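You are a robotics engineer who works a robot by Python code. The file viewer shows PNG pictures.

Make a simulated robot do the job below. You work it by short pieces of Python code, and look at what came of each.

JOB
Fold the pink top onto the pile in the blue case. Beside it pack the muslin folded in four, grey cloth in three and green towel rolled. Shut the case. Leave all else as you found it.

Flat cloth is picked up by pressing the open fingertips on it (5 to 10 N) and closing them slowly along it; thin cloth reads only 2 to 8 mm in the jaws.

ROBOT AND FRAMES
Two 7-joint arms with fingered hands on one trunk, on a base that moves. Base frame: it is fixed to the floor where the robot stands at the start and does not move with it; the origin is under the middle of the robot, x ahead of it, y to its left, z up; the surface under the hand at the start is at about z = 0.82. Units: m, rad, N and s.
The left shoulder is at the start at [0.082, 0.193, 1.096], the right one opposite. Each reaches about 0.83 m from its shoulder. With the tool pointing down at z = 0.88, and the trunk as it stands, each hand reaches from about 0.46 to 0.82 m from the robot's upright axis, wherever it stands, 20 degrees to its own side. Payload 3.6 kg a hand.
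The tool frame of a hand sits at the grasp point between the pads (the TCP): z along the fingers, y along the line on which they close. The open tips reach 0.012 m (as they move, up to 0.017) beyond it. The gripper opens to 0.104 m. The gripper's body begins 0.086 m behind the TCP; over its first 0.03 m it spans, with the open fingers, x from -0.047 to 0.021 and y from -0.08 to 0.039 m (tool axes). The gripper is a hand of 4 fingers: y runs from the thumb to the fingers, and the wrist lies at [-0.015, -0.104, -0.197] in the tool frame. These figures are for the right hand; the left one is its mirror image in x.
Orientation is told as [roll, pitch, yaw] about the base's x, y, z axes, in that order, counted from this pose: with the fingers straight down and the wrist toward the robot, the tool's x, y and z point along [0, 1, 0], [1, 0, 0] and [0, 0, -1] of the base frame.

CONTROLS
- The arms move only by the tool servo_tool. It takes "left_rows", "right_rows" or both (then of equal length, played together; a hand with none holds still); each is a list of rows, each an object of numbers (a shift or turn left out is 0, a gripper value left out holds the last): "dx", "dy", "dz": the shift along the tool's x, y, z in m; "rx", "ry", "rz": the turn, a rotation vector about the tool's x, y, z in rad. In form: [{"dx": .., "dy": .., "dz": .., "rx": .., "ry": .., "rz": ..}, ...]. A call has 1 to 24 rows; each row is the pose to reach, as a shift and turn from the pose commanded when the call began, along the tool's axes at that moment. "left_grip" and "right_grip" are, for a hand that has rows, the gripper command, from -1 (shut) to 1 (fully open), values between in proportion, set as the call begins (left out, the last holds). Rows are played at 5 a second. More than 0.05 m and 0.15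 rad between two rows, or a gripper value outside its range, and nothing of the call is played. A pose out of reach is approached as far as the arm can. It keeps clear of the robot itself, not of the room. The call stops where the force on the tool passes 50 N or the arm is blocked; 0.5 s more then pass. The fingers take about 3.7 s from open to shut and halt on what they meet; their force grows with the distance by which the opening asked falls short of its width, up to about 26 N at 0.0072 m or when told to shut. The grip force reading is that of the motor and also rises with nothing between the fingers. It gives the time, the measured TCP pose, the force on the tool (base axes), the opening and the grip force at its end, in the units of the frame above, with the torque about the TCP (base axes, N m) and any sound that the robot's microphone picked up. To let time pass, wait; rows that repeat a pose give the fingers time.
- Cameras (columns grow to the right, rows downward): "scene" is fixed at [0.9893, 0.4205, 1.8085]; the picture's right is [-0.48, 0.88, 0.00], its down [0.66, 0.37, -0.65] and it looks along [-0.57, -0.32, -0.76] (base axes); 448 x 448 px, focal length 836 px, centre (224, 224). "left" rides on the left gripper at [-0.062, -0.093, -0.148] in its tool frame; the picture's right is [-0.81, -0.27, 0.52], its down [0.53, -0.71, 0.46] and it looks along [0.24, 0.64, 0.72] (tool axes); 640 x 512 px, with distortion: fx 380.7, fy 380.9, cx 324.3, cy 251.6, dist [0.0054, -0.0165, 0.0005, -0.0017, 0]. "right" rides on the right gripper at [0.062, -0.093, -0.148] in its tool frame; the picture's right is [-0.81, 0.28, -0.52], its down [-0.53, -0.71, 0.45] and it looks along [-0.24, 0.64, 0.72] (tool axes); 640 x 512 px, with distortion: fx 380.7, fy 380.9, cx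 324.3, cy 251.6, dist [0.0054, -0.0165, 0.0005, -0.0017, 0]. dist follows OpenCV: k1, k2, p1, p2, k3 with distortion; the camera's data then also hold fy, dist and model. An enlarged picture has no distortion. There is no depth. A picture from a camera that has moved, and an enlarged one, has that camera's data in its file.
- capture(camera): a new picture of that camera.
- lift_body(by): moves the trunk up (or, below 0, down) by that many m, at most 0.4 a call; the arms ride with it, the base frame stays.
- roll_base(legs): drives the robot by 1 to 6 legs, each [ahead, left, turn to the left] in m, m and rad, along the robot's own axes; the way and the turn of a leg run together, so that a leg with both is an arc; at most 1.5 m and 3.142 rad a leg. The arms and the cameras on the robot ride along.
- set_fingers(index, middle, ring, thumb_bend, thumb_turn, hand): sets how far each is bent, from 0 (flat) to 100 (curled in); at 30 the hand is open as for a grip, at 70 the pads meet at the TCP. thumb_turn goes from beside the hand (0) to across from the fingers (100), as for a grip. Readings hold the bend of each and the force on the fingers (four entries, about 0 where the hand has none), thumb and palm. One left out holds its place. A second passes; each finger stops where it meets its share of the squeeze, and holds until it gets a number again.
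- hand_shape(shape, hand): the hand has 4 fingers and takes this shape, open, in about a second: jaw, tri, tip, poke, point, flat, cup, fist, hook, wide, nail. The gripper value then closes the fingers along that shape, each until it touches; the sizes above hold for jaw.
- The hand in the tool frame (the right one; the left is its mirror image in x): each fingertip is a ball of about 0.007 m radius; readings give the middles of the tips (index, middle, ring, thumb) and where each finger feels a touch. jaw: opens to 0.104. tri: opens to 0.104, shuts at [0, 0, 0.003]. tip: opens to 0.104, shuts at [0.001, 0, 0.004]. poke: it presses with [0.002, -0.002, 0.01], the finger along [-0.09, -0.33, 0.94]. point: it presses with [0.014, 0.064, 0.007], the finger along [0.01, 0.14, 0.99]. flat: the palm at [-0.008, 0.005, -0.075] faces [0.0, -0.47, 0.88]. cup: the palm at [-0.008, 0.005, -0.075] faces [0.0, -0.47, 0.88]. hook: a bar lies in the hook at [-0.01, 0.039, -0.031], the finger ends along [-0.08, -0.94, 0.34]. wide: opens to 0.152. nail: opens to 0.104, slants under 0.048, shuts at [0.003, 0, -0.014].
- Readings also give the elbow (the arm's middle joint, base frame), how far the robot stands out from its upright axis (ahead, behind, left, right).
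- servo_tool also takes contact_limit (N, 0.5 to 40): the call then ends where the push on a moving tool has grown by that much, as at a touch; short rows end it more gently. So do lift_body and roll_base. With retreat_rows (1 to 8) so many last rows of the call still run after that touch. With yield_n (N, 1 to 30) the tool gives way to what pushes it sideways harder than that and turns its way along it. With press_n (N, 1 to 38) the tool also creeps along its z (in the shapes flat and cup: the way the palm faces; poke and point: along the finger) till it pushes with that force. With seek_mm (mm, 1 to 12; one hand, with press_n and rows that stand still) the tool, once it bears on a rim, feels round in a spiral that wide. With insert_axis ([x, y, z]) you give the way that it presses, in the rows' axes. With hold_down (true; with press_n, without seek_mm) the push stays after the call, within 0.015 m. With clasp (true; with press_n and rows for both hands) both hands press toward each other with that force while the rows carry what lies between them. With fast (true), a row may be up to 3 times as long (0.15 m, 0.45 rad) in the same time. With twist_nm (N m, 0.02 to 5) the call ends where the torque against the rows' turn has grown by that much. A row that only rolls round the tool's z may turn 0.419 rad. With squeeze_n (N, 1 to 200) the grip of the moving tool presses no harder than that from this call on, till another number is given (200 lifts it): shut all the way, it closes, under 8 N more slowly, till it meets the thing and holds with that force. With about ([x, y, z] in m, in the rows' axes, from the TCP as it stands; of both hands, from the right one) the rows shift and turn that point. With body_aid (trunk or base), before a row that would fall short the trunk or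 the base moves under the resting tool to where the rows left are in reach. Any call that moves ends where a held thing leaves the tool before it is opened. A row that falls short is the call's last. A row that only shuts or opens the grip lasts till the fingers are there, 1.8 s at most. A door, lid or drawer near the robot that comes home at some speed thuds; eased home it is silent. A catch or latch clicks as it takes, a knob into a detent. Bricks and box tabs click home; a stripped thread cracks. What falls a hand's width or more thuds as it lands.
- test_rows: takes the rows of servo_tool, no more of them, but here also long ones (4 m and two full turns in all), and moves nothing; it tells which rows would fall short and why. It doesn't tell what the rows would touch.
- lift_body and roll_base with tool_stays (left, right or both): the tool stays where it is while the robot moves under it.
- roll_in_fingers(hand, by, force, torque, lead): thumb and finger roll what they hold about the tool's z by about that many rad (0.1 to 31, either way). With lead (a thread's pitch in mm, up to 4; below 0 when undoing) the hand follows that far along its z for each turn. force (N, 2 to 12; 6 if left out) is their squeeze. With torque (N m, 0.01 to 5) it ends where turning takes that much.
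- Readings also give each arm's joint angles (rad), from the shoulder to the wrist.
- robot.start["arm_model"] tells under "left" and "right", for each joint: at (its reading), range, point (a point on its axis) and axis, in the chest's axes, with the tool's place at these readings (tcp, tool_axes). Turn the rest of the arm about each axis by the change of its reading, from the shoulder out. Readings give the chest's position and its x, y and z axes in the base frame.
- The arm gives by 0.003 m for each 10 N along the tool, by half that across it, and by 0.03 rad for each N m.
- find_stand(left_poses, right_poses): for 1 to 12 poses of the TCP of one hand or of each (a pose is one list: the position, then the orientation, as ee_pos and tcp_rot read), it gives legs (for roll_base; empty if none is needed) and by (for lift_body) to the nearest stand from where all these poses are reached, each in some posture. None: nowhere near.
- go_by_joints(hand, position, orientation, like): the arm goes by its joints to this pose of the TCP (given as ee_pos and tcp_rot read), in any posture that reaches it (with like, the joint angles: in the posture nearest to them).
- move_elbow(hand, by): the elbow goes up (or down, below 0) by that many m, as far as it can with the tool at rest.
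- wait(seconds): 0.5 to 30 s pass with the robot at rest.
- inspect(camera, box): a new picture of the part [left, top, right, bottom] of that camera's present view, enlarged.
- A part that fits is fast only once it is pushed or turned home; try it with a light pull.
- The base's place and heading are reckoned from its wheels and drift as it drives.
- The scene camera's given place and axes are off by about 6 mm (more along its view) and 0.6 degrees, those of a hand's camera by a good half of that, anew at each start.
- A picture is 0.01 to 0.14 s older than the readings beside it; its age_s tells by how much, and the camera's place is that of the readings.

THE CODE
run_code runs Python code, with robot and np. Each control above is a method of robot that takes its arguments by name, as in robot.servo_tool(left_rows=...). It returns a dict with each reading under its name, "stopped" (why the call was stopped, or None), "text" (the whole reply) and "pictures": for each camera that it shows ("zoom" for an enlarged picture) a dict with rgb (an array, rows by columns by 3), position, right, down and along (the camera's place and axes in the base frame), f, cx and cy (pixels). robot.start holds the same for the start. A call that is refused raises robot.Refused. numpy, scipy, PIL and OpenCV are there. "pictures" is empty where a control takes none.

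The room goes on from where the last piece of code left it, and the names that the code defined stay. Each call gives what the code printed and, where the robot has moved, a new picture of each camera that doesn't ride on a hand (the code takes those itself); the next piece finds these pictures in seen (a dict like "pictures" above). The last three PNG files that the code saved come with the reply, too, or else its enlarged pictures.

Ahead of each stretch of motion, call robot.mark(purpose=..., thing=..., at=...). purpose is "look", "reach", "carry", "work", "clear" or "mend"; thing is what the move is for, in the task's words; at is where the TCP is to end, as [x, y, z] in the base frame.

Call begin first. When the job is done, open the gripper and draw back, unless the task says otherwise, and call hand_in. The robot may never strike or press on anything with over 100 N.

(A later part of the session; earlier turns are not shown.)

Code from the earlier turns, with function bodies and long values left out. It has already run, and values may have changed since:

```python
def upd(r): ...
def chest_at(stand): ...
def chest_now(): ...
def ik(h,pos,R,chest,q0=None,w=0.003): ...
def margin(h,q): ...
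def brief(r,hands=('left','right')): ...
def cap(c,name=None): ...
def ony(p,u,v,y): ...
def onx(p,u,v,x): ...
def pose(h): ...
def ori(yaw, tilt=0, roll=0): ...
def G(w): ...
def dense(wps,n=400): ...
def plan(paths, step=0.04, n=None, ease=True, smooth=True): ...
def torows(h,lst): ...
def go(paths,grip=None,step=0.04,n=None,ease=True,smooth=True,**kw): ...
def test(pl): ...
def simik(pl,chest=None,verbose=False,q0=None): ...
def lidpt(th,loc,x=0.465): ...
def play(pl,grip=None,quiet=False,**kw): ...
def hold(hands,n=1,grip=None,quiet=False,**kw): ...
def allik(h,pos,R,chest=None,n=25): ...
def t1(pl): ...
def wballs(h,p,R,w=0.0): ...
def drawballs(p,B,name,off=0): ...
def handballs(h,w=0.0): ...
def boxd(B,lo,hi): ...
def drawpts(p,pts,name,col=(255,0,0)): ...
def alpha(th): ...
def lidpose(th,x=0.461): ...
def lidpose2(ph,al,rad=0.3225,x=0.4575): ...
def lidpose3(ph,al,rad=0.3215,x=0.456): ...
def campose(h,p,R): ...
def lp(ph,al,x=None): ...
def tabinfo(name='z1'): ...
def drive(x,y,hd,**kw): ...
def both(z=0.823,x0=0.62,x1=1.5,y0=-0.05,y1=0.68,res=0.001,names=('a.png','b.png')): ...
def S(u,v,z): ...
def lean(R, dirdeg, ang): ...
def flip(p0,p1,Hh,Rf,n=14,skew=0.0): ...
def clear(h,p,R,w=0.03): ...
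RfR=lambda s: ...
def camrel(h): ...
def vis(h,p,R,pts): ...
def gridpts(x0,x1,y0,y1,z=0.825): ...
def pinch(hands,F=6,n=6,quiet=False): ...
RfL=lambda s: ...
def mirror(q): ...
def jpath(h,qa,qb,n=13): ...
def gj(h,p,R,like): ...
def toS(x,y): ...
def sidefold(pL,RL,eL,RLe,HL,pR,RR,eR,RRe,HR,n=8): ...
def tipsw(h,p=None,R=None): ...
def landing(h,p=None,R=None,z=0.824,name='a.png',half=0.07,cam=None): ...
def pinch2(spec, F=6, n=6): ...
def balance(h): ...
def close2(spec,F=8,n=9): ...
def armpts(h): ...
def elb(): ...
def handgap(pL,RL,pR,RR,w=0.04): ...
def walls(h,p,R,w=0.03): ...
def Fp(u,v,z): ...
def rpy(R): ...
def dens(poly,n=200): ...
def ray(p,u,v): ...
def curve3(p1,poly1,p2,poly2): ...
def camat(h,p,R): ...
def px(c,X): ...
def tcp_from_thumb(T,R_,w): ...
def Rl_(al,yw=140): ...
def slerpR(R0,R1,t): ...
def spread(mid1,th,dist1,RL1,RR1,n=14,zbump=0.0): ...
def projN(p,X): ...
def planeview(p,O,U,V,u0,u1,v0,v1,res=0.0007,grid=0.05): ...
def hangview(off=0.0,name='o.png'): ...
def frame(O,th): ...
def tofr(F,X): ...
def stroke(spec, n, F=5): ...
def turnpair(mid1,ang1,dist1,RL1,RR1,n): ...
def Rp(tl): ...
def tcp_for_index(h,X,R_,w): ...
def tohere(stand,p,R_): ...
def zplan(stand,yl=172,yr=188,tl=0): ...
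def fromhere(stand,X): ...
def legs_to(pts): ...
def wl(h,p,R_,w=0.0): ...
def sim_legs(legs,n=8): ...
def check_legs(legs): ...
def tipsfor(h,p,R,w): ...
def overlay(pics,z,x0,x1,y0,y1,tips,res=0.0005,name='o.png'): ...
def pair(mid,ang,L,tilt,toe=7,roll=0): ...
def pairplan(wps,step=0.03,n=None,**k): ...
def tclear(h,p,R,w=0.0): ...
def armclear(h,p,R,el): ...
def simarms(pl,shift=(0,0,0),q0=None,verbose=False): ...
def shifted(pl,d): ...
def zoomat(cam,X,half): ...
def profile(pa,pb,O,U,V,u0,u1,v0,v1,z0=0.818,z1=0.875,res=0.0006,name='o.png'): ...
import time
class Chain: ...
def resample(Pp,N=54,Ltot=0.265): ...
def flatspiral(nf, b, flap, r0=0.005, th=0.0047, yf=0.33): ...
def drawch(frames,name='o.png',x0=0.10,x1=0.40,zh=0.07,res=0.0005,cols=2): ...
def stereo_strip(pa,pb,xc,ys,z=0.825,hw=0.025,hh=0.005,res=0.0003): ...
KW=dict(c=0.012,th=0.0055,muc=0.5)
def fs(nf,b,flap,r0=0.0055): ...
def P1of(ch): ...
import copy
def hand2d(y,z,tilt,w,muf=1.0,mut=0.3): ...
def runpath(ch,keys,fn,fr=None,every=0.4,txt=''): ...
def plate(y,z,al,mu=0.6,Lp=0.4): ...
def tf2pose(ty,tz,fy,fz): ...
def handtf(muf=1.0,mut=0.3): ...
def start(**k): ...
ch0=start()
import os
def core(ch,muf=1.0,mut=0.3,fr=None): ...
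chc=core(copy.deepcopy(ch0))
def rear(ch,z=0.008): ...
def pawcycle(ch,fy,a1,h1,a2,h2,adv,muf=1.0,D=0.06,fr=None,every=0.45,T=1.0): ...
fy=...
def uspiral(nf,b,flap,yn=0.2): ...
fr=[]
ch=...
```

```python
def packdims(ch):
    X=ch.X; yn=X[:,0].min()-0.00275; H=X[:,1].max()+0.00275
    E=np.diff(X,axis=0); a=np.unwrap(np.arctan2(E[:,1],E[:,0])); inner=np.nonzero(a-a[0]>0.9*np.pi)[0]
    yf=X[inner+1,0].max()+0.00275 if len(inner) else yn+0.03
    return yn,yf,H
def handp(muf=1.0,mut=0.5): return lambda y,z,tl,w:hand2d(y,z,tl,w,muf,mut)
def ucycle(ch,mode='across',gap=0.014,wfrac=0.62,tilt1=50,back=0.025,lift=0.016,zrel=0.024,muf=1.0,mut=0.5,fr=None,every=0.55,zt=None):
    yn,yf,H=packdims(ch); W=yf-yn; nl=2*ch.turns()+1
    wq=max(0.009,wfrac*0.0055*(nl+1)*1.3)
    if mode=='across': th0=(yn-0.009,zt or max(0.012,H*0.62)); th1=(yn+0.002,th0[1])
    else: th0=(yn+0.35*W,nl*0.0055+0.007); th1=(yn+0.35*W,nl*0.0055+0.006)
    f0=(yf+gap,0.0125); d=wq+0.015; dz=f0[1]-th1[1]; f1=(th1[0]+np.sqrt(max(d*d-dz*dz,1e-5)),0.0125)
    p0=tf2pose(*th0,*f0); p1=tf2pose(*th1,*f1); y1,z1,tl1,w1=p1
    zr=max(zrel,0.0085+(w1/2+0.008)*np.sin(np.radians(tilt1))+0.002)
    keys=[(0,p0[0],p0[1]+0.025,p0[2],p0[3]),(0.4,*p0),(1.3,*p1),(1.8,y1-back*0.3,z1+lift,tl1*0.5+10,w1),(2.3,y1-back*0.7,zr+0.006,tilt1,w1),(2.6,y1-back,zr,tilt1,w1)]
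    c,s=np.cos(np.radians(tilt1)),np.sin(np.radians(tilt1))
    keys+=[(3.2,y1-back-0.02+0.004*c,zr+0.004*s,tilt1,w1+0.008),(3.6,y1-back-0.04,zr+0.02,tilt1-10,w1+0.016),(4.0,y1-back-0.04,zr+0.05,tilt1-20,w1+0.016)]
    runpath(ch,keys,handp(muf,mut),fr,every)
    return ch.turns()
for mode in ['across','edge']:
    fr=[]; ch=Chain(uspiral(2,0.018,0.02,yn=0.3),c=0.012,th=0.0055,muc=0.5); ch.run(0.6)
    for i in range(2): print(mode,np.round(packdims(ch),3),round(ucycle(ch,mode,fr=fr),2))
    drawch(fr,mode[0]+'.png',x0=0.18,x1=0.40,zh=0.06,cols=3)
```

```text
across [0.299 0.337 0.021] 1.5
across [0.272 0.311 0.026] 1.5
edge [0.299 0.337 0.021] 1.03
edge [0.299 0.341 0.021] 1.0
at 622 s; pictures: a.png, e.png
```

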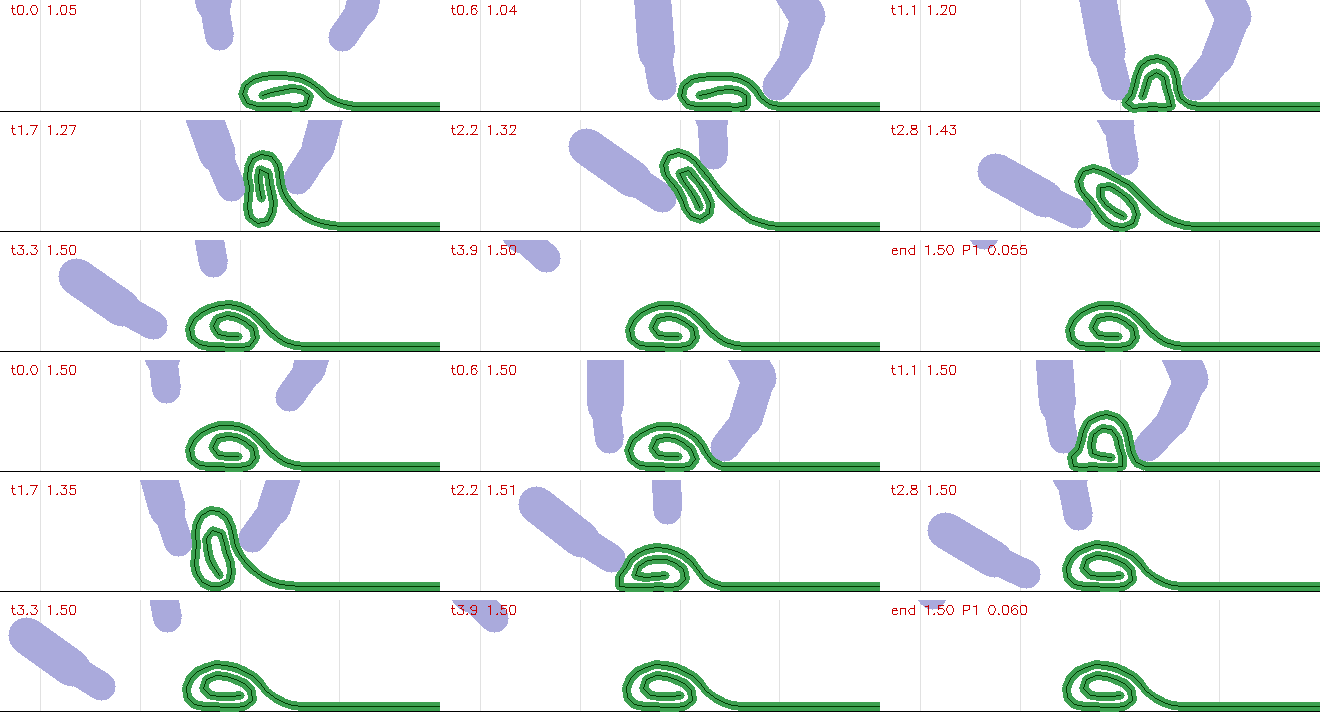

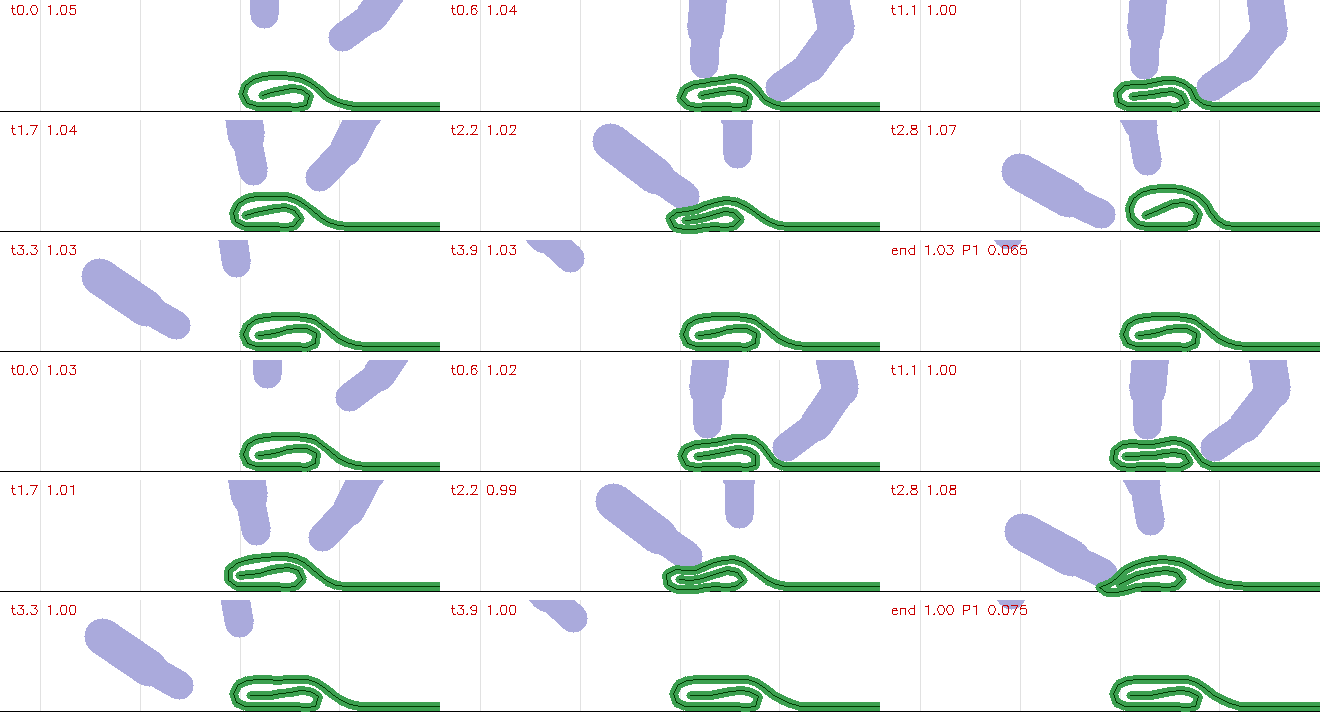

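```python
def topstart(ch,fzmid=0.008,fzend=0.012,fwd=0.022,chock=0.022,rise=0.02,muf=1.0,mut=0.5,fr=None,every=0.5,Tq=0.7,wq=0.012,pre=0.0):
    H=handtf(muf,mut); ty=ch.X[-1,0]-0.009; fy=ch.X[:,0].max()+0.013; d=0.023
    f1=ty+np.sqrt(d*d-(fzend-0.0135)**2); c,s=np.cos(np.radians(50)),np.sin(np.radians(50))
    k=[(0,ty,0.0135,fy,0.008),(0.7,ty,0.0135,(fy+f1)/2+0.005,fzmid),(1.5,ty,0.0135,f1,fzend)]
    k+=[(2.0,ty-fwd*0.3,0.024,ty-fwd*0.3+d*0.9,0.024+d*0.43),(2.6,ty-fwd,0.0145,ty-fwd+d*c,0.0145+d*s)]
    runpath(ch,k,H,fr,every); p1=P1of(ch)
    t2=ty-fwd-0.016; yr=ch.X[:,0].max(); fc=yr+chock
    k=[(0,)+k[-1][1:],(Tq*0.4,t2+0.004,0.0135,ty-fwd+d*c+0.012,0.038),(Tq*0.8,t2,0.0135,fc-0.003,0.026),(Tq*1.2,t2,0.0135,fc,0.008),(Tq*1.2+0.6,t2,0.0135,fc,0.008)]
    runpath(ch,k,H,fr,every); tn=ch.turns()
    yr=ch.X[:,0].max(); yfr=ch.X[ch.X[:,1]>0.0065,0].min(); t3=yfr-0.009-pre; d=wq+0.015; f3=t3+np.sqrt(d*d-(rise-0.0135)**2)
    k=[(0,t2,0.0135,fc,0.008),(0.4,t3,0.0135,yr+0.008,0.008),(0.9,t3,0.0135,yr+0.008-(yr+0.008-f3)*0.4,0.008+(rise-0.008)*0.45),(1.6,t3,0.0135,f3,rise),(2.1,t3,0.028,f3,rise+0.0145)]
    runpath(ch,k,H,fr,every)
    return p1,tn,ch.turns(),k[-1]
for nm,kw in [('a',dict(fzmid=0.008,fzend=0.010,fwd=0.024,chock=0.02)),('b',dict(fzmid=0.014,fzend=0.026,fwd=0.034,chock=0.02))]:
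    fr=[]; ch=copy.deepcopy(ch0); print(topstart(ch,fr=fr,**kw)); drawch(fr,nm+'.png',x0=0.18,x1=0.40,zh=0.06,cols=3)
```

```text
(np.float64(0.06985762620545274), np.float64(0.4424108958771517), np.float64(0.499614961774904), (2.1, np.float64(0.2685892314109195), 0.028, np.float64(0.2947951467736768), 0.0345))
(np.float64(0.12973559152441222), np.float64(0.5000751716077366), np.float64(0.4999542181683242), (2.1, np.float64(0.2421048393458679), 0.028, np.float64(0.2683107547086252), 0.0345))
at 622 s; pictures: a.png, b.png
```

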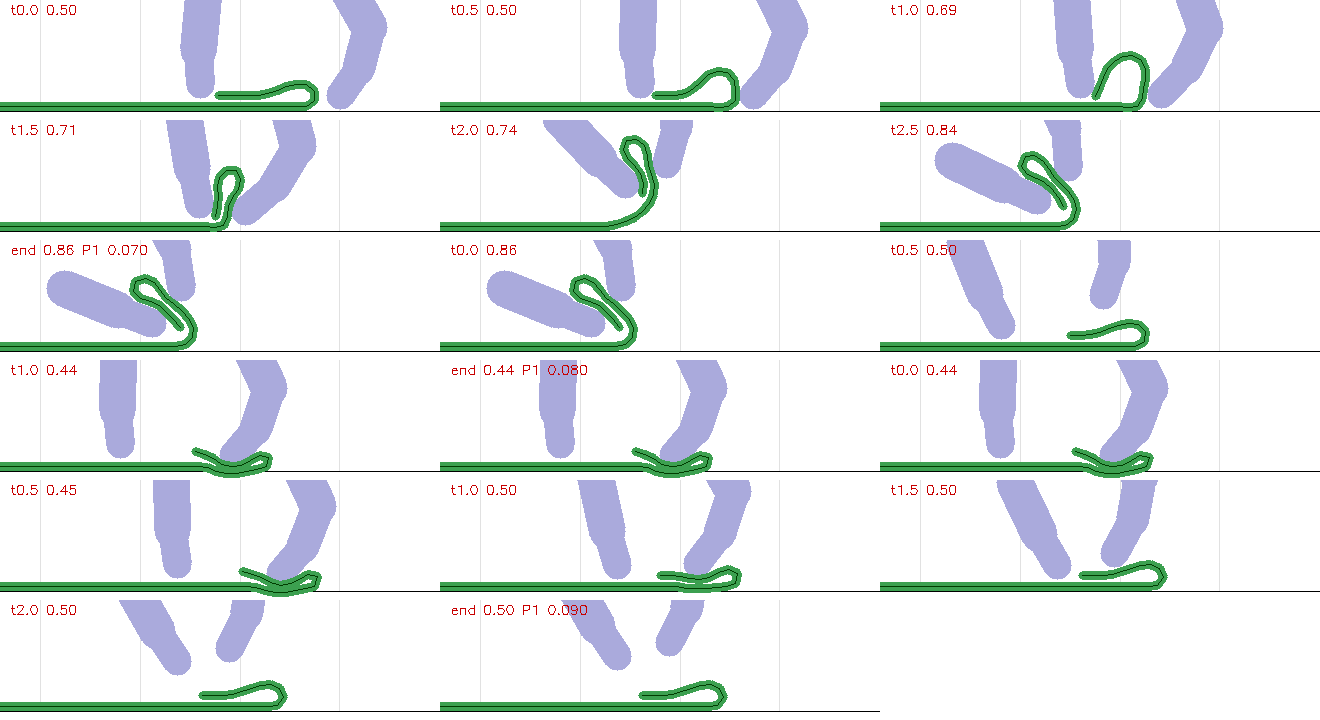

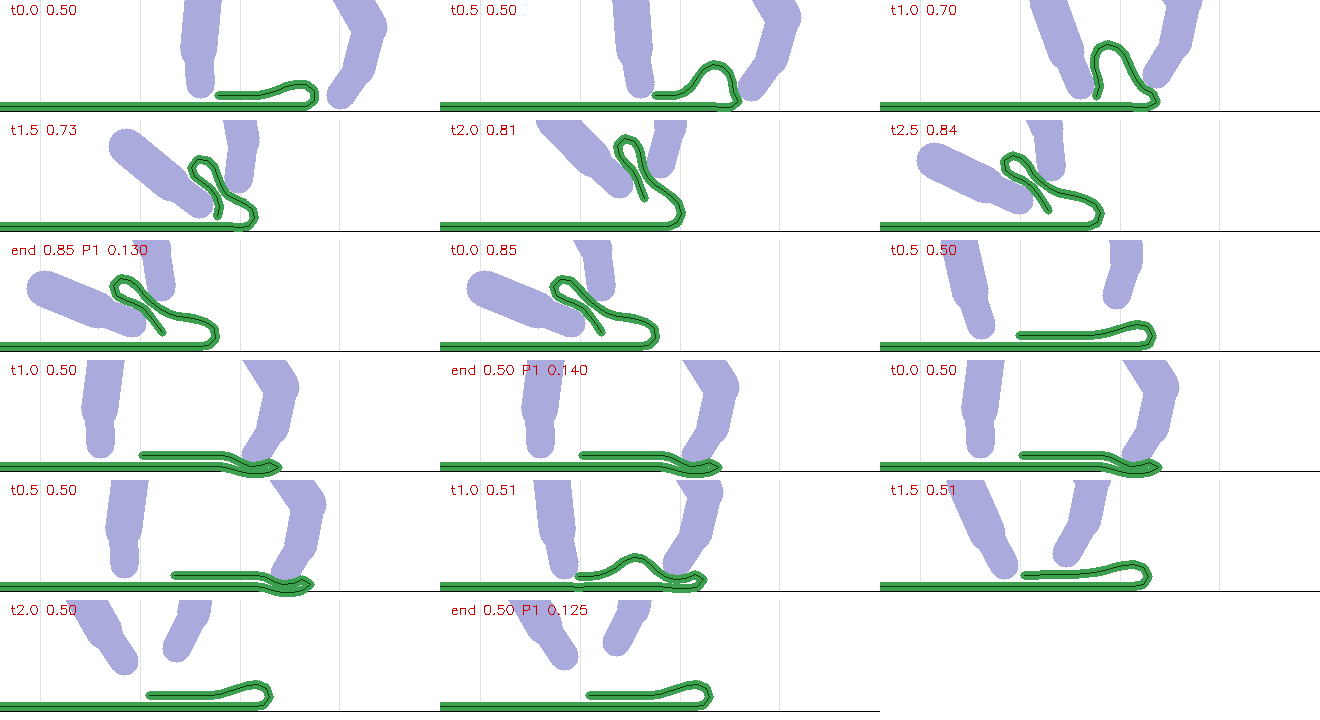

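```python
def ucyc(ch,gap=0.014,comp=0.7,tilt1=50,back=0.025,lift=0.016,muf=1.0,mut=0.5,fr=None,every=0.55,ztf=0.55,zrel=0.024):
    yn,yf,H=packdims(ch); nl=2*ch.turns()+1.2; wq=max(0.008,comp*0.0055*nl)
    zt=max(0.011,H*ztf); th0=(yn-0.009,zt); th1=(yn+0.002,zt)
    f0=(yf+gap,0.0125); d=wq+0.015; dz=f0[1]-th1[1]; f1=(th1[0]+np.sqrt(max(d*d-dz*dz,1e-5)),0.0125)
    p0=tf2pose(*th0,*f0); p1=tf2pose(*th1,*f1); y1,z1,tl1,w1=p1
    zr=max(zrel,0.0085+(w1/2+0.008)*np.sin(np.radians(tilt1))+0.002)
    keys=[(0,p0[0],p0[1]+0.02,p0[2],p0[3]),(0.3,*p0),(1.2,*p1),(1.7,y1-back*0.3,z1+lift,tl1*0.5+10,w1),(2.2,y1-back*0.7,zr+0.006,tilt1,w1),(2.5,y1-back,zr,tilt1,w1)]
    c,s=np.cos(np.radians(tilt1)),np.sin(np.radians(tilt1))
    keys+=[(3.1,y1-back-0.02+0.004*c,zr+0.004*s,tilt1,w1+0.008),(3.5,y1-back-0.045,zr+0.015,tilt1-5,w1+0.016),(3.9,y1-back-0.045,zr+0.05,tilt1-20,w1+0.016)]
    runpath(ch,keys,handp(muf,mut),fr,every)
    d=0.3-ch.X[:,0].min(); ch.X[:,0]+=d
    return ch.turns()
t0=time.time()
for nm,(b,flap) in [('a',(0.042,0.045)),('b',(0.018,0.02))]:
    fr=[]; ch=Chain(uspiral(2,b,flap,yn=0.3),c=0.012,th=0.0055,muc=0.5); ch.run(0.6)
    for i in range(5): print(nm,np.round(packdims(ch),3),round(ucyc(ch,fr=fr,every=0.8),2))
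    drawch(fr,nm+'.png',x0=0.24,x1=0.39,zh=0.06,cols=6,res=0.0006)
print(time.time()-t0)
```

```text
a [0.296 0.36  0.019] 1.48
a [0.297 0.36  0.024] 1.51
a [0.297 0.363 0.025] 1.5
a [0.297 0.368 0.025] 1.63
a [0.297 0.374 0.025] 1.49
b [0.299 0.337 0.021] 1.0
b [0.297 0.341 0.02 ] 0.99
b [0.297 0.347 0.019] 1.0
b [0.297 0.351 0.019] 1.51
b [0.297 0.349 0.025] 1.5
50.566818952560425
at 622 s; pictures: a.png, b.png
```

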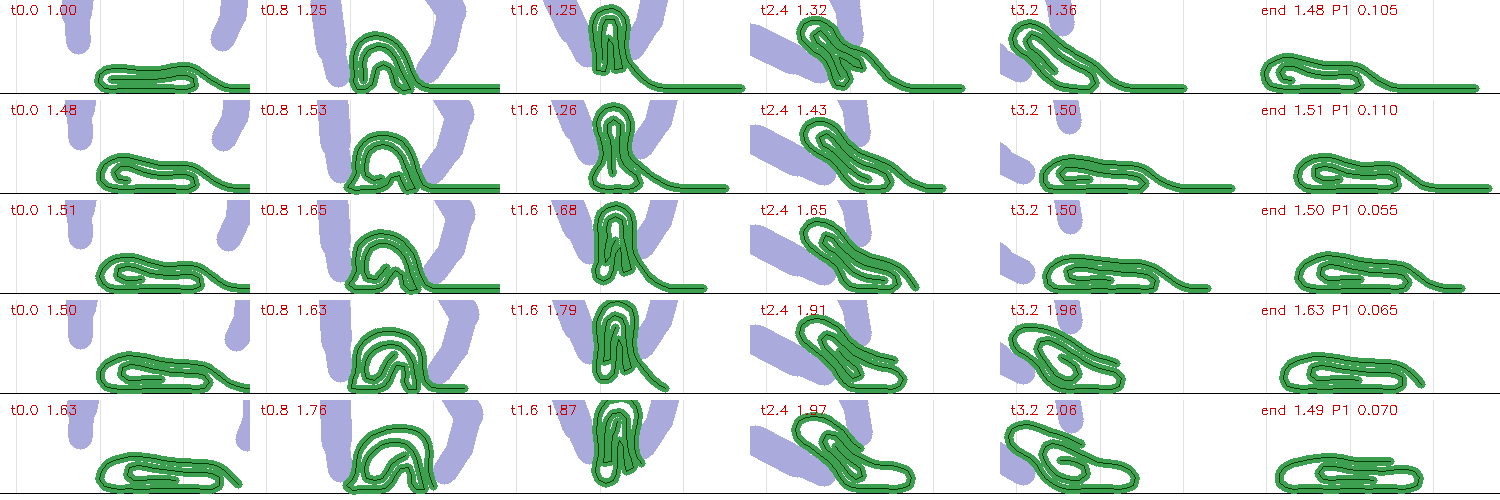

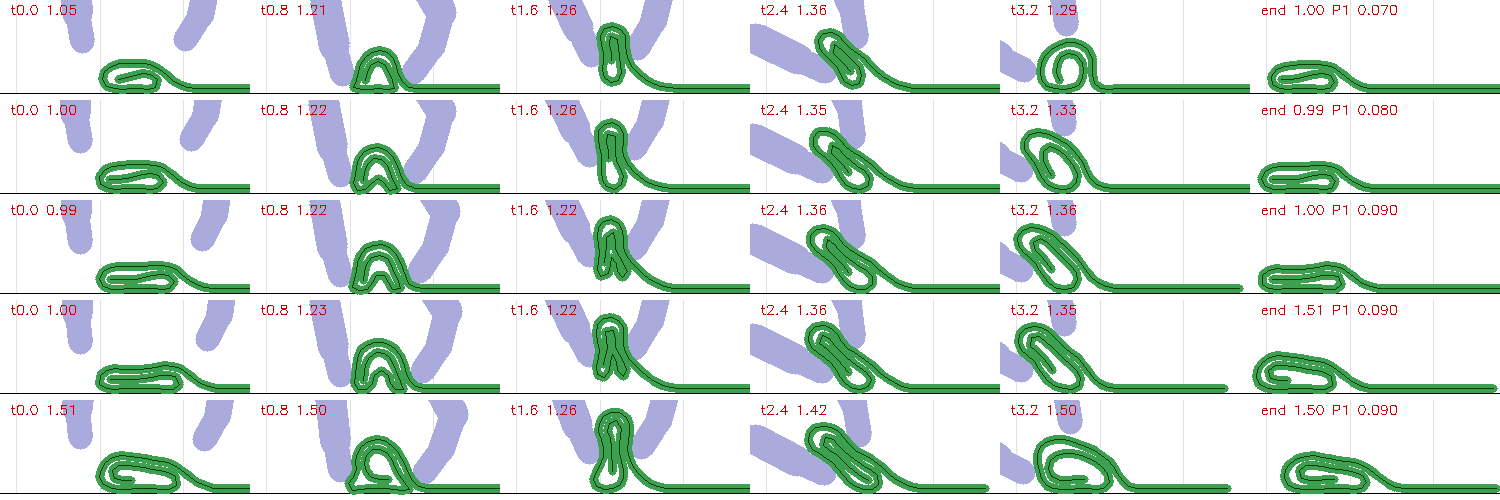

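```python
f32=np.float32
class Batch:
    def __init__(s,Xs,c,muc,muf,mut,th=0.0055,damp=4.0):
        Xs=np.array(Xs); s.n,s.N=Xs.shape[:2]; s.Z=(Xs[...,0]+1j*Xs[...,1]).astype(np.complex128); s.V=np.zeros_like(s.Z)
        s.ds=0.265/(s.N-1); col=lambda a:np.broadcast_to(np.array(a,float),(s.n,)).copy()[:,None]
        s.B=col(c)**3; s.muc=col(muc); s.muf=col(muf); s.mut=col(mut); s.th=th; s.damp=damp
        s.m=s.ds/9.81; s.dt=5e-4; s.ks=900.; s.kc=130.; s.kt=80.; s.k=0
        s.tt=np.zeros((s.n,s.N)); s.tc=np.zeros(2*s.n*s.N); s.tf=np.zeros((2,s.n,s.N))
        I=np.arange(s.N)[:,None]; J=np.arange(s.N-1)[None,:]; s.mask=np.where((J>=I-2)&(J<=I+1),1.0,0.0).astype(f32)
    def neigh(s,E,L,T):
        Zf=s.Z.astype(np.complex64); Tf=T.astype(np.complex64); D=(Zf[:,:,None]-Zf[:,None,:-1])*Tf.conj()[:,None,:]
        a=D.real-np.clip(D.real,0,L.astype(f32)[:,None,:]); d=a*a+D.imag**2+s.mask
        Tp=np.concatenate([Tf[:,:1],Tf[:,:-1]+Tf[:,1:],Tf[:,-1:]],1); Mid=(Zf[:,1:]+Zf[:,:-1])/2
        side=((Zf[:,:,None]-Mid[:,None,:])*Tp.conj()[:,:,None]).imag>0
        idx=[];I=[];J=[];K=[]
        for k,dd in enumerate((d+side,d+~side)):
            j=dd.argmin(2); ok=np.take_along_axis(dd,j[...,None],2)[...,0]<(s.th*1.6)**2; b,i=np.nonzero(ok)
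            I.append(b*s.N+i); J.append(b*s.N+j[b,i]); K.append(k*s.n*s.N+b*s.N+i)
        s.I,s.J,s.K=map(np.concatenate,(I,J,K)); keep=s.tc[s.K]; s.tc[:]=0; s.tc[s.K]=keep; s.cm=s.muc[s.I//s.N,0]
    def fneigh(s,C):
        # C: (n,7) chain points: finger 0..3, thumb 4..6
        s.FN=[]
        for k,segs in enumerate(([(0,1,0.007,1),(1,2,0.008,.7),(2,3,0.009,.7)],[(4,5,0.007,1),(5,6,0.009,1)])):
            ds=[]
            for a,b,r,_ in segs:
                A=C[:,a,None]; e=C[:,b,None]-A; u=np.clip(((s.Z-A)*e.conj()).real/np.abs(e)**2,0,1); ds.append(np.abs(s.Z-A-u*e)-r)
            ds=np.array(ds); j=ds.argmin(0); b,i=np.nonzero(ds.min(0)<s.th/2+0.003); jj=j[b,i]; S_=np.array(segs)
            keep=s.tf[k][b,i]; s.tf[k]=0; s.tf[k][b,i]=keep
            s.FN.append((b,i,S_[jj,0].astype(int),S_[jj,1].astype(int),S_[jj,2],S_[jj,3]*(s.muf,s.mut)[k][b,0]))
    def step(s,C=None,CV=None):
        Zc,V=s.Z,s.V; E=Zc[:,1:]-Zc[:,:-1]; L=np.abs(E); T=E/L; dv=(V[:,1:]-V[:,:-1])*T.conj()
        om=dv.imag/L; Mo=np.zeros((s.n,s.N)); Mo[:,1:-1]=s.B/s.ds*(np.angle(T[:,1:]*T[:,:-1].conj())+0.004*(om[:,1:]-om[:,:-1]))
        q=(-(s.ks*(L-s.ds)+0.15*dv.real)+1j*(Mo[:,1:]-Mo[:,:-1])/L)*T; F=np.full(Zc.shape,-1j*s.ds); F[:,1:]+=q; F[:,:-1]-=q
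        pen=s.th/2-Zc.imag; fn=np.maximum(0,(2*s.kc*pen-0.15*V.imag)*(pen>0)); lim=0.2*fn
        s.tt=np.clip(s.tt+s.kt*V.real*s.dt,-lim,lim); F+=1j*fn-np.clip(s.tt+0.1*V.real,-lim,lim)
        if s.k%16==0:
            s.neigh(E,L,T)
            if C is not None: s.fneigh(C)
        Zf,Vf,Ff=Zc.ravel(),V.ravel(),F.ravel()
        if len(s.I):
            A=Zf[s.J]; e=Zf[s.J+1]-A; D=Zf[s.I]-A; u=np.clip((D*e.conj()).real/(e.real**2+e.imag**2),0,1); W=D-u*e; d=np.abs(W)+1e-9; n=W/d
            vr=(Vf[s.I]-Vf[s.J]*(1-u)-Vf[s.J+1]*u)*n.conj(); pen=s.th-d; fn=np.maximum(0,(s.kc*pen-0.06*vr.real)*(pen>0)); lim=s.cm*fn
            h=np.clip(s.tc[s.K]+s.kt*vr.imag*s.dt,-lim,lim); s.tc[s.K]=h; f=(fn-1j*np.clip(h+0.04*vr.imag,-lim,lim))*n
            ii=np.concatenate([s.I,s.J,s.J+1]); ff=np.concatenate([f,-f*(1-u),-f*u]); Ff+=np.bincount(ii,ff.real,len(Ff))+1j*np.bincount(ii,ff.imag,len(Ff))
        if C is not None:
            for k,(b,i,ia,ib,r,mu) in enumerate(s.FN):
                if len(b)==0: continue
                A=C[b,ia]; e=C[b,ib]-A; D=Zc[b,i]-A; u=np.clip((D*e.conj()).real/(e.real**2+e.imag**2),0,1); W=D-u*e; d=np.abs(W)+1e-9; n=W/d
                vr=(V[b,i]-CV[b,ia]*(1-u)-CV[b,ib]*u)*n.conj(); pen=r+s.th/2-d; fn=np.maximum(0,(s.kc*pen-0.08*vr.real)*(pen>0)); lim=mu*fn
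                h=np.clip(s.tf[k][b,i]+s.kt*vr.imag*s.dt,-lim,lim); s.tf[k][b,i]=h; F[b,i]+=(fn-1j*np.clip(h+0.04*vr.imag,-lim,lim))*n
        V+=s.dt*(F/s.m-s.damp*V); Zc+=s.dt*V; s.k+=1
    def run(s,T):
        s.k=0
        for _ in range(int(T/s.dt)): s.step()
    def X(s,b): return np.c_[s.Z[b].real,s.Z[b].imag]
    def turns(s):
        E=np.diff(s.Z,axis=1); return np.angle(E[:,1:]*E[:,:-1].conj()).sum(1)/2/np.pi
    def play(s,ts,K,fr=None,every=0.5,show=(0,)):
        # K: (n,len(ts),4) thumb y,z, finger y,z
        ts=np.array(ts,float); K=np.array(K,float); n=int(ts[-1]/s.dt/16); s.k=0; nxt=0
        def at(t):
            j=min(np.searchsorted(ts,t,'right')-1,len(ts)-2); u=(t-ts[j])/(ts[j+1]-ts[j]); k=K[:,j]*(1-u)+K[:,j+1]*u
            Tt=k[:,0]+1j*k[:,1]; Ft=k[:,2]+1j*k[:,3]; d=np.abs(Ft-Tt); o=np.maximum(0,d-0.015)/2; ey=(Ft-Tt)/d; ez=-1j*ey; O=Ft-(0.007+o)*ey-0.004*ez
            return np.stack([O+a*ey+b*ez for a,b in [(0.007+o,0.004),(0.021+0.8*o,-0.010),(0.032+0.55*o,-0.031),(0.024+0.27*o,-0.055),(-0.008-o,0.004),(-0.014-0.85*o,-0.014),(-0.023-0.5*o,-0.042)]],1)
        for i in range(n+1):
            t=i*16*s.dt; C=at(t); CV=(at(t+16*s.dt)-C)/(16*s.dt)
            if fr is not None and (t>=nxt or i==n):
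                nxt+=every; tn=s.turns()
                for b in show:
                    xy=lambda z:np.array([z.real,z.imag]); fr.setdefault(b,[]).append((s.X(b),[(xy(C[b,a]),xy(C[b,c]),r) for a,c,r in [(0,1,.007),(1,2,.008),(2,3,.009),(4,5,.007),(5,6,.009)]],'t%.1f %.2f'%(t,tn[b])))
            if i<n:
                for j in range(16): s.step(C+CV*(j*s.dt),CV)
NP=45
def rs(X): return resample(np.vstack([X[0]+(X[0]-X[1])*0.5,X]),NP)
bt=Batch([rs(ch0.X)]*32,0.012,0.5,1.0,0.5); t0=time.time(); bt.run(0.5); print(time.time()-t0)
t0=time.time(); fr={}
bt.play([0,0.6,1.3,2.0],[[(0.281,0.0135,0.351,0.008),(0.281,0.0135,0.332,0.008),(0.281,0.0135,0.314,0.022),(0.268,0.014,0.298,0.034)]]*32,fr,0.4); print(time.time()-t0)
drawch(fr[0],x0=0.2,x1=0.4,zh=0.06,cols=3)
```

```text
0.18063139915466309
1.134150743484497
at 622 s; pictures: o.png
```

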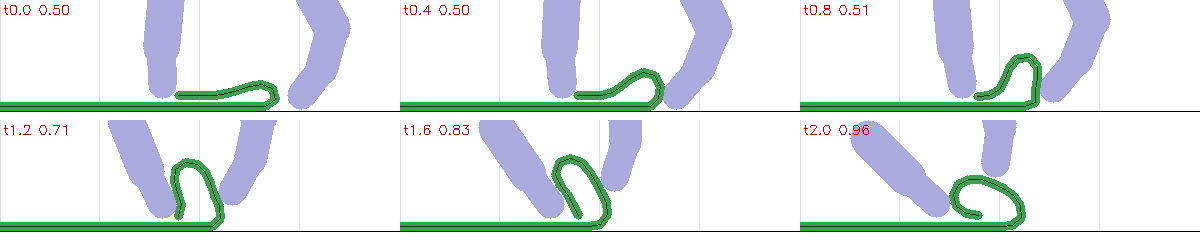

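```python
def metrics(bt):
    out=[]; tn=bt.turns()
    for b in range(bt.n):
        Zb=bt.Z[b]; E=np.diff(Zb); a=np.unwrap(np.angle(E)); a=a-a[0]; k=np.nonzero(a>1.2)[0]
        if len(k)==0 or not np.isfinite(Zb).all(): out.append((0,0,0,0,0,0,0)); continue
        yfr=Zb[k[0]:].real.min(); i0=np.nonzero(Zb[:k[0]+1].real<=yfr)[0]; i0=i0[-1] if len(i0) else 0
        pk=Zb[i0:]; yr=pk.real.max(); H=pk.imag.max()-0.00275; W=yr-yfr; cen=(yr+yfr)/2+1j*(0.00275+H*0.55)
        wd=np.angle((pk[1:]-cen)*(pk[:-1]-cen).conj()).sum()/2/np.pi-0.2
        Po=2*abs(W-H)+np.pi*min(W,H); N=0.5*(np.clip(wd,tn[b]-0.25,tn[b]+0.25)+tn[b]); tail=max(0,yfr-Zb[0].real)
        out.append((N,N+tail/(Po+0.03),yfr,yr,H,tail,Po))
    return np.array(out)
def keys2K(p,fy0,noise=None):
    # p: (m,4) finger y rel, finger z, tip distance, tilt  -> thumb/finger
    fy=fy0+p[:,0]; fz=np.maximum(p[:,1],0.008); d=np.clip(p[:,2],0.021,0.085); tl=np.radians(np.clip(p[:,3],-35,50))
    tl=np.minimum(tl,np.arcsin(np.clip((fz-0.013)/d,-1,1)))
    K=np.c_[fy-d*np.cos(tl),fz-d*np.sin(tl),fy,fz]
    if noise is not None: K=K+noise; K[:,1]=np.maximum(K[:,1],0.0115); K[:,3]=np.maximum(K[:,3],0.0072)
    return K
def stopgo(Ks,seg=0.45,pause=0.2):
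    Ks=np.array(Ks); m=Ks.shape[1]; ts=[0]; idx=[0]
    for j in range(1,m): ts+=[ts[-1]+seg,ts[-1]+seg+pause]; idx+=[j,j]
    return ts,Ks[:,idx]
class CMA:
    def __init__(s,x0,sig,lam,seed=0):
        s.x0=np.array(x0,float); s.sc=np.array(sig,float); n=s.n=len(s.x0); s.lam=lam; s.m=np.zeros(n); s.sig=1.0; s.C=np.eye(n); s.rng=np.random.default_rng(seed)
        mu=lam//2; w=np.log(mu+0.5)-np.log(np.arange(1,mu+1)); s.w=w/w.sum(); s.me=1/(s.w**2).sum(); s.pc=np.zeros(n); s.ps=np.zeros(n); s.g=0
    def ask(s):
        e,Bm=np.linalg.eigh(s.C); s.Bm,s.D=Bm,np.sqrt(np.maximum(e,1e-12)); s.z=s.rng.standard_normal((s.lam,s.n)); s.y=(s.z*s.D)@Bm.T; return s.x0+(s.m+s.sig*s.y)*s.sc
    def mean(s): return s.x0+s.m*s.sc
    def tell(s,f):
        n,me=s.n,s.me; o=np.argsort(-f)[:len(s.w)]; y=s.w@s.y[o]; s.m=s.m+s.sig*y; cs=(me+2)/(n+me+5); cc=(4+me/n)/(n+4+2*me/n); c1=2/((n+1.3)**2+me); cm=min(1-c1,2*(me-2+1/me)/((n+2)**2+me))*2
        s.ps=(1-cs)*s.ps+np.sqrt(cs*(2-cs)*me)*(s.Bm@(s.w@s.z[o])); s.pc=(1-cc)*s.pc+np.sqrt(cc*(2-cc)*me)*y
        s.C=(1-c1-cm)*s.C+c1*np.outer(s.pc,s.pc)+cm*(s.y[o].T*s.w)@s.y[o]; s.sig*=np.exp(cs/(1+cs)*(np.linalg.norm(s.ps)/np.sqrt(n)/(1-1/(4*n))-1)); s.sig=min(s.sig,1.3); s.g+=1
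def variants(rng,k): return [dict(c=rng.uniform(0.0105,0.0135),muc=rng.uniform(0.3,0.8),muf=rng.uniform(0.6,1.2),mut=rng.uniform(0.25,0.9)) for _ in range(k)]
def chocked(nf,b,flap,vs):
    X=rs(fs(nf,b,flap)); bt=Batch([X]*len(vs),*[[v[k] for v in vs] for k in ('c','muc','muf','mut')])
    K=[[(0.26,0.0135,0.3405,0.008)]*2]*len(vs); bt.play([0,0.6],K); return bt
def evalcycle(Pm,states,vs,rng,sd=0.0012,fr=None,show=(0,),every=0.65):
    Xs=[];Ks=[];V=[]
    for X,fy0,yfr in states: pass
    nz=[rng.normal(0,sd,(len(Pm[0])+1,4))*0.5+rng.normal(0,sd,2)[[0,1,0,1]] for _ in vs]
    for p in Pm:
        for (X,fy0,yfr),v,z in zip(states,vs,nz):
            p=p.copy(); p[-1,1]=0.008; p[-1,3]=0
            K=keys2K(p,fy0,z[1:]); K[-1,3]=0.008; K0=np.array([yfr-0.011,0.0135,fy0,0.008]); Xs.append(X); Ks.append(np.vstack([K0,K])); V.append(v)
    bt=Batch(Xs,*[[v[k] for v in V] for k in ('c','muc','muf','mut')]); ts,KK=stopgo(Ks); bt.play(ts,KK,fr,every,show); Mx=metrics(bt); Ke=np.array(Ks)[:,-1]
    pen=np.maximum(0,Mx[:,3]+0.0065-Ke[:,2])*60+np.maximum(0,Ke[:,0]+0.006-Mx[:,2])*40
    return (Mx[:,0]+0.7*Mx[:,1]-pen).reshape(len(Pm),-1),Mx,bt,np.array(Ks)
rng=np.random.default_rng(1); vs=variants(rng,4); b0_=chocked(2,0.02,0.026,vs); M0=metrics(b0_); print(np.round(M0,3))
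states=[(b0_.X(i),0.3405,M0[i,2]) for i in range(len(vs))]
seedp=np.array([[-0.008,0.012,0.040,0],[-0.020,0.022,0.033,15],[-0.038,0.032,0.034,35],[-0.048,0.027,0.040,15],[-0.046,0.027,0.024,-10],[-0.026,0.010,0.040,-25],[-0.026,0.008,0.062,0]])
t0=time.time(); fr={}; sc,Mx,bt,_=evalcycle([seedp],states,vs,rng,fr=fr,show=(0,1)); print(time.time()-t0,sc,np.round(Mx,3)); drawch(fr[0]+fr[1],x0=0.22,x1=0.37,zh=0.06,cols=4)
```

```text
[[1.069 2.314 0.297 0.332 0.019 0.152 0.092]
 [1.078 2.279 0.295 0.332 0.018 0.149 0.094]
 [1.055 2.232 0.295 0.332 0.02  0.149 0.096]
 [1.084 2.314 0.296 0.331 0.018 0.15  0.092]]
1.9344346523284912 [[-1.0382  2.6686 -0.6602  2.3249]] [[0.379 1.228 0.287 0.347 0.01  0.137 0.132]
 [1.091 2.254 0.267 0.304 0.019 0.145 0.095]
 [0.375 1.081 0.269 0.337 0.008 0.124 0.145]
 [1.213 2.259 0.28  0.317 0.024 0.137 0.101]]
at 622 s; pictures: o.png
```

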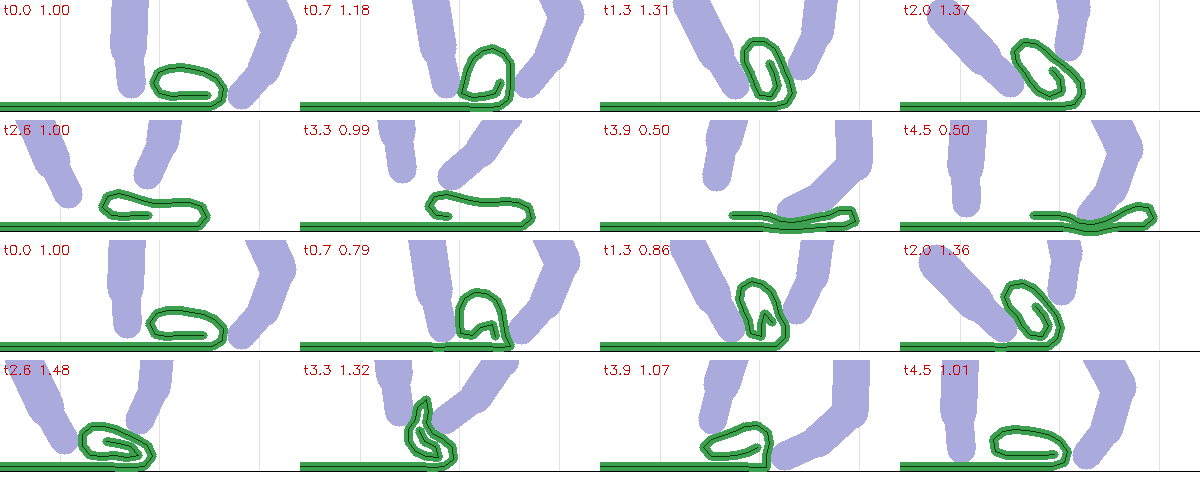

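```python
seedA=np.array([[-0.008,0.010,0.040,0],[-0.018,0.020,0.034,12],[-0.034,0.028,0.035,28],[-0.040,0.026,0.046,12],[-0.032,0.018,0.052,3],[-0.022,0.008,0.060,0]])
sigv=np.tile([0.005,0.003,0.005,8],(len(seedA),1))
pool=[]
rng=np.random.default_rng(2); vs_all=variants(rng,24); b0_=chocked(2,0.02,0.026,vs_all); M0=metrics(b0_)
pool=[((b0_.X(i),0.3405,M0[i,2]),vs_all[i]) for i in range(24) if M0[i,0]>0.95]; print(len(pool))
esA=CMA(seedA.ravel(),sigv.ravel(),32); logA=[]
def optimise(es,pool,log,secs,k=3,ev=None):
    t0=time.time(); ev=ev or evalcycle
    while time.time()-t0<secs:
        Pm=es.ask().reshape(es.lam,-1,4); ids=rng.choice(len(pool),k,replace=False)
        with np.errstate(all='ignore'): sc,Mx,_,_=ev(Pm,[pool[i][0] for i in ids],[pool[i][1] for i in ids],rng)
        f=np.nan_to_num(sc,nan=-5).clip(-1,None).mean(1); es.tell(f); log.append((round(float(np.median(f)),2),round(float(f.max()),2)))
    print(es.g,round(es.sig,2),log[-8:])
optimise(esA,pool,logA,85)
```

```text
24
20 0.73 [(2.77, 3.03), (2.55, 2.87), (2.85, 3.19), (2.62, 2.84), (2.58, 3.19), (2.76, 3.25), (2.69, 3.0), (2.94, 3.19)]
at 622 s; pictures: none, as the robot has not moved
```

```python
optimise(esA,pool,logA,170)
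def showmean(es,pool,ev=None,name='o.png',k=12,x0=0.22,x1=0.37):
    p=es.mean().reshape(-1,4); fr={}; ev=ev or evalcycle
    sc,Mx,bt,Ks=ev([p],[q[0] for q in pool[:k]],[q[1] for q in pool[:k]],rng,fr=fr,show=(0,1,2))
    print(np.round(p,3)); print(np.round(sc,2)); print(np.round(Mx[:,:2].T,2)); drawch(fr[0]+fr[1]+fr[2],name,x0=x0,x1=x1,zh=0.055,cols=len(fr[0]),res=0.00075); return bt,Ks,Mx
_=showmean(esA,pool)
```

```text
57 0.76 [(2.68, 3.56), (2.98, 3.4), (2.4, 2.7), (2.62, 3.29), (2.68, 3.02), (3.12, 3.69), (3.14, 3.5), (2.92, 3.33)]
[[-0.001 -0.001  0.044 -8.476]
 [-0.013  0.018  0.045 21.624]
 [-0.026  0.022  0.043 44.763]
 [-0.035  0.025  0.051  7.243]
 [-0.038  0.023  0.066 -8.488]
 [-0.026  0.005  0.036 -0.467]]
[[3.56 2.96 3.55 3.23 2.73 3.43 3.3  3.88 3.24 3.29 2.16 3.46]]
[[1.73 1.3  1.57 1.5  1.09 1.72 1.69 1.74 1.62 1.66 0.92 1.72]
 [2.99 2.63 2.96 2.76 2.5  2.91 2.87 3.14 2.84 2.9  2.2  2.95]]
at 622 s; pictures: o.png
```

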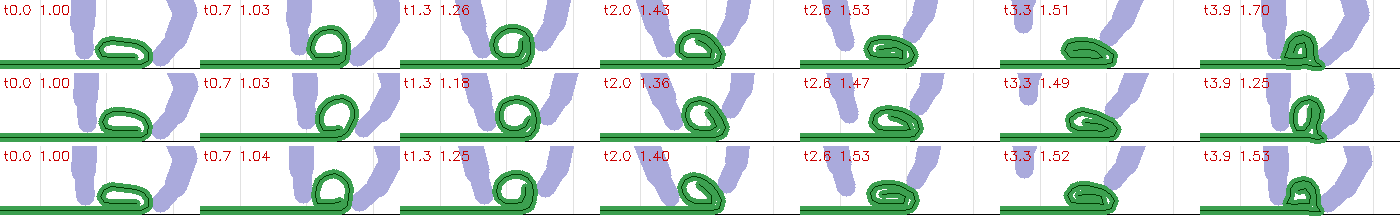

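```python
def gaitK(p,fy0,nc,nz=None,k0=0):
    # p: 3x(fy,fz,tz), adv, d, gz, gd
    q=p[:9].reshape(3,3); adv,d,gz,gd=p[9:13]; K=[]
    for c in range(nc):
        for j in range(3):
            u=k0+c+(j+1)/3; fy=fy0-adv*(u-k0)+q[j,0]; fz=max(0.008,q[j,1]+gz*u*(q[j,1]-0.006)/0.014); tz=max(0.013,q[j,2]); dd=max(0.025,d+gd*u)
            tz=np.clip(tz,fz-dd*0.75,fz+dd*0.55); K.append([fy-np.sqrt(dd*dd-(fz-tz)**2),tz,fy,fz])
    K=np.array(K)
    if nz is not None: K=K+nz[:len(K)]; K[:,1]=np.maximum(K[:,1],0.0115); K[:,3]=np.maximum(K[:,3],0.0072)
    return K
def evalgait(Pm,states,vs,rng,sd=0.0012,fr=None,show=(0,),every=1.2,nc=6,seg=0.4):
    Xs=[];Ks=[];V=[]; nz=[rng.normal(0,sd,(3*nc,4))*0.4+rng.normal(0,sd,2)[[0,1,0,1]] for _ in vs]
    for p in Pm:
        for (X,fy0,yfr),v,z in zip(states,vs,nz):
            K=gaitK(np.ravel(p),fy0,nc,z); Xs.append(X); Ks.append(np.vstack([[yfr-0.011,0.0135,fy0,0.008],K,K[-1]])); V.append(v)
    bt=Batch(Xs,*[[v[k] for v in V] for k in ('c','muc','muf','mut')]); Ks=np.array(Ks); bt.play(np.arange(Ks.shape[1])*seg,Ks,fr,every,show); Mx=metrics(bt)
    return (Mx[:,0]+0.4*Mx[:,1]).reshape(len(Pm),-1),Mx,bt,Ks
def optimise(es,pool,log,secs,k=3,ev=None):
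    t0=time.time()
    while time.time()-t0<secs:
        Pm=es.ask(); ids=rng.choice(len(pool),k,replace=False)
        with np.errstate(all='ignore'): sc,Mx,_,_=ev(Pm,[pool[i][0] for i in ids],[pool[i][1] for i in ids],rng)
        f=np.nan_to_num(sc,nan=-5).clip(-1,None).mean(1); es.tell(f); log.append((round(float(np.median(f)),2),round(float(f.max()),2)))
    print(es.g,round(es.sig,2),log[-8:])
def showmean(es,pool,ev,name='o.png',k=12,x0=0.16,x1=0.36,**kw):
    p=es.mean() if hasattr(es,'mean') and not isinstance(es,np.ndarray) else es; fr={}
    sc,Mx,bt,Ks=ev([p],[q[0] for q in pool[:k]],[q[1] for q in pool[:k]],rng,fr=fr,show=(0,1,2),**kw)
    print(np.round(p,4)); print(np.round(Mx[:,:2].T,2)); n=len(fr[0]); drawch([fr[b][i] for i in range(n) for b in range(3)],name,x0=x0,x1=x1,zh=0.055,cols=3,res=0.0006); return bt,Ks,Mx
seedG=np.array([-0.003,0.016,0.0135, -0.008,0.023,0.0135, 0.003,0.014,0.015, 0.014,0.046,0.001,0.002])
esG=CMA(seedG,[0.004,0.003,0.003]*3+[0.005,0.005,0.0006,0.001],24); logG=[]
optimise(esG,pool,logG,200,ev=evalgait)
_=showmean(esG,pool,evalgait)
```

```text
27 0.91 [(2.3, 2.8), (2.05, 2.39), (2.44, 2.66), (2.2, 2.51), (2.58, 2.87), (2.74, 3.0), (2.25, 2.51), (2.62, 3.15)]
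[ 0.0068  0.0068  0.0217 -0.0054  0.0227  0.0124 -0.007   0.023   0.0135  0.0248  0.0474  0.0004 -0.0007]
[[1.86 2.01 1.99 1.91 1.52 1.87 2.01 1.11 1.54 1.87 1.99 2.01]
 [2.23 2.91 2.84 2.66 2.57 2.47 2.9  1.87 2.63 2.66 2.88 2.9 ]]
at 622 s; pictures: o.png
```

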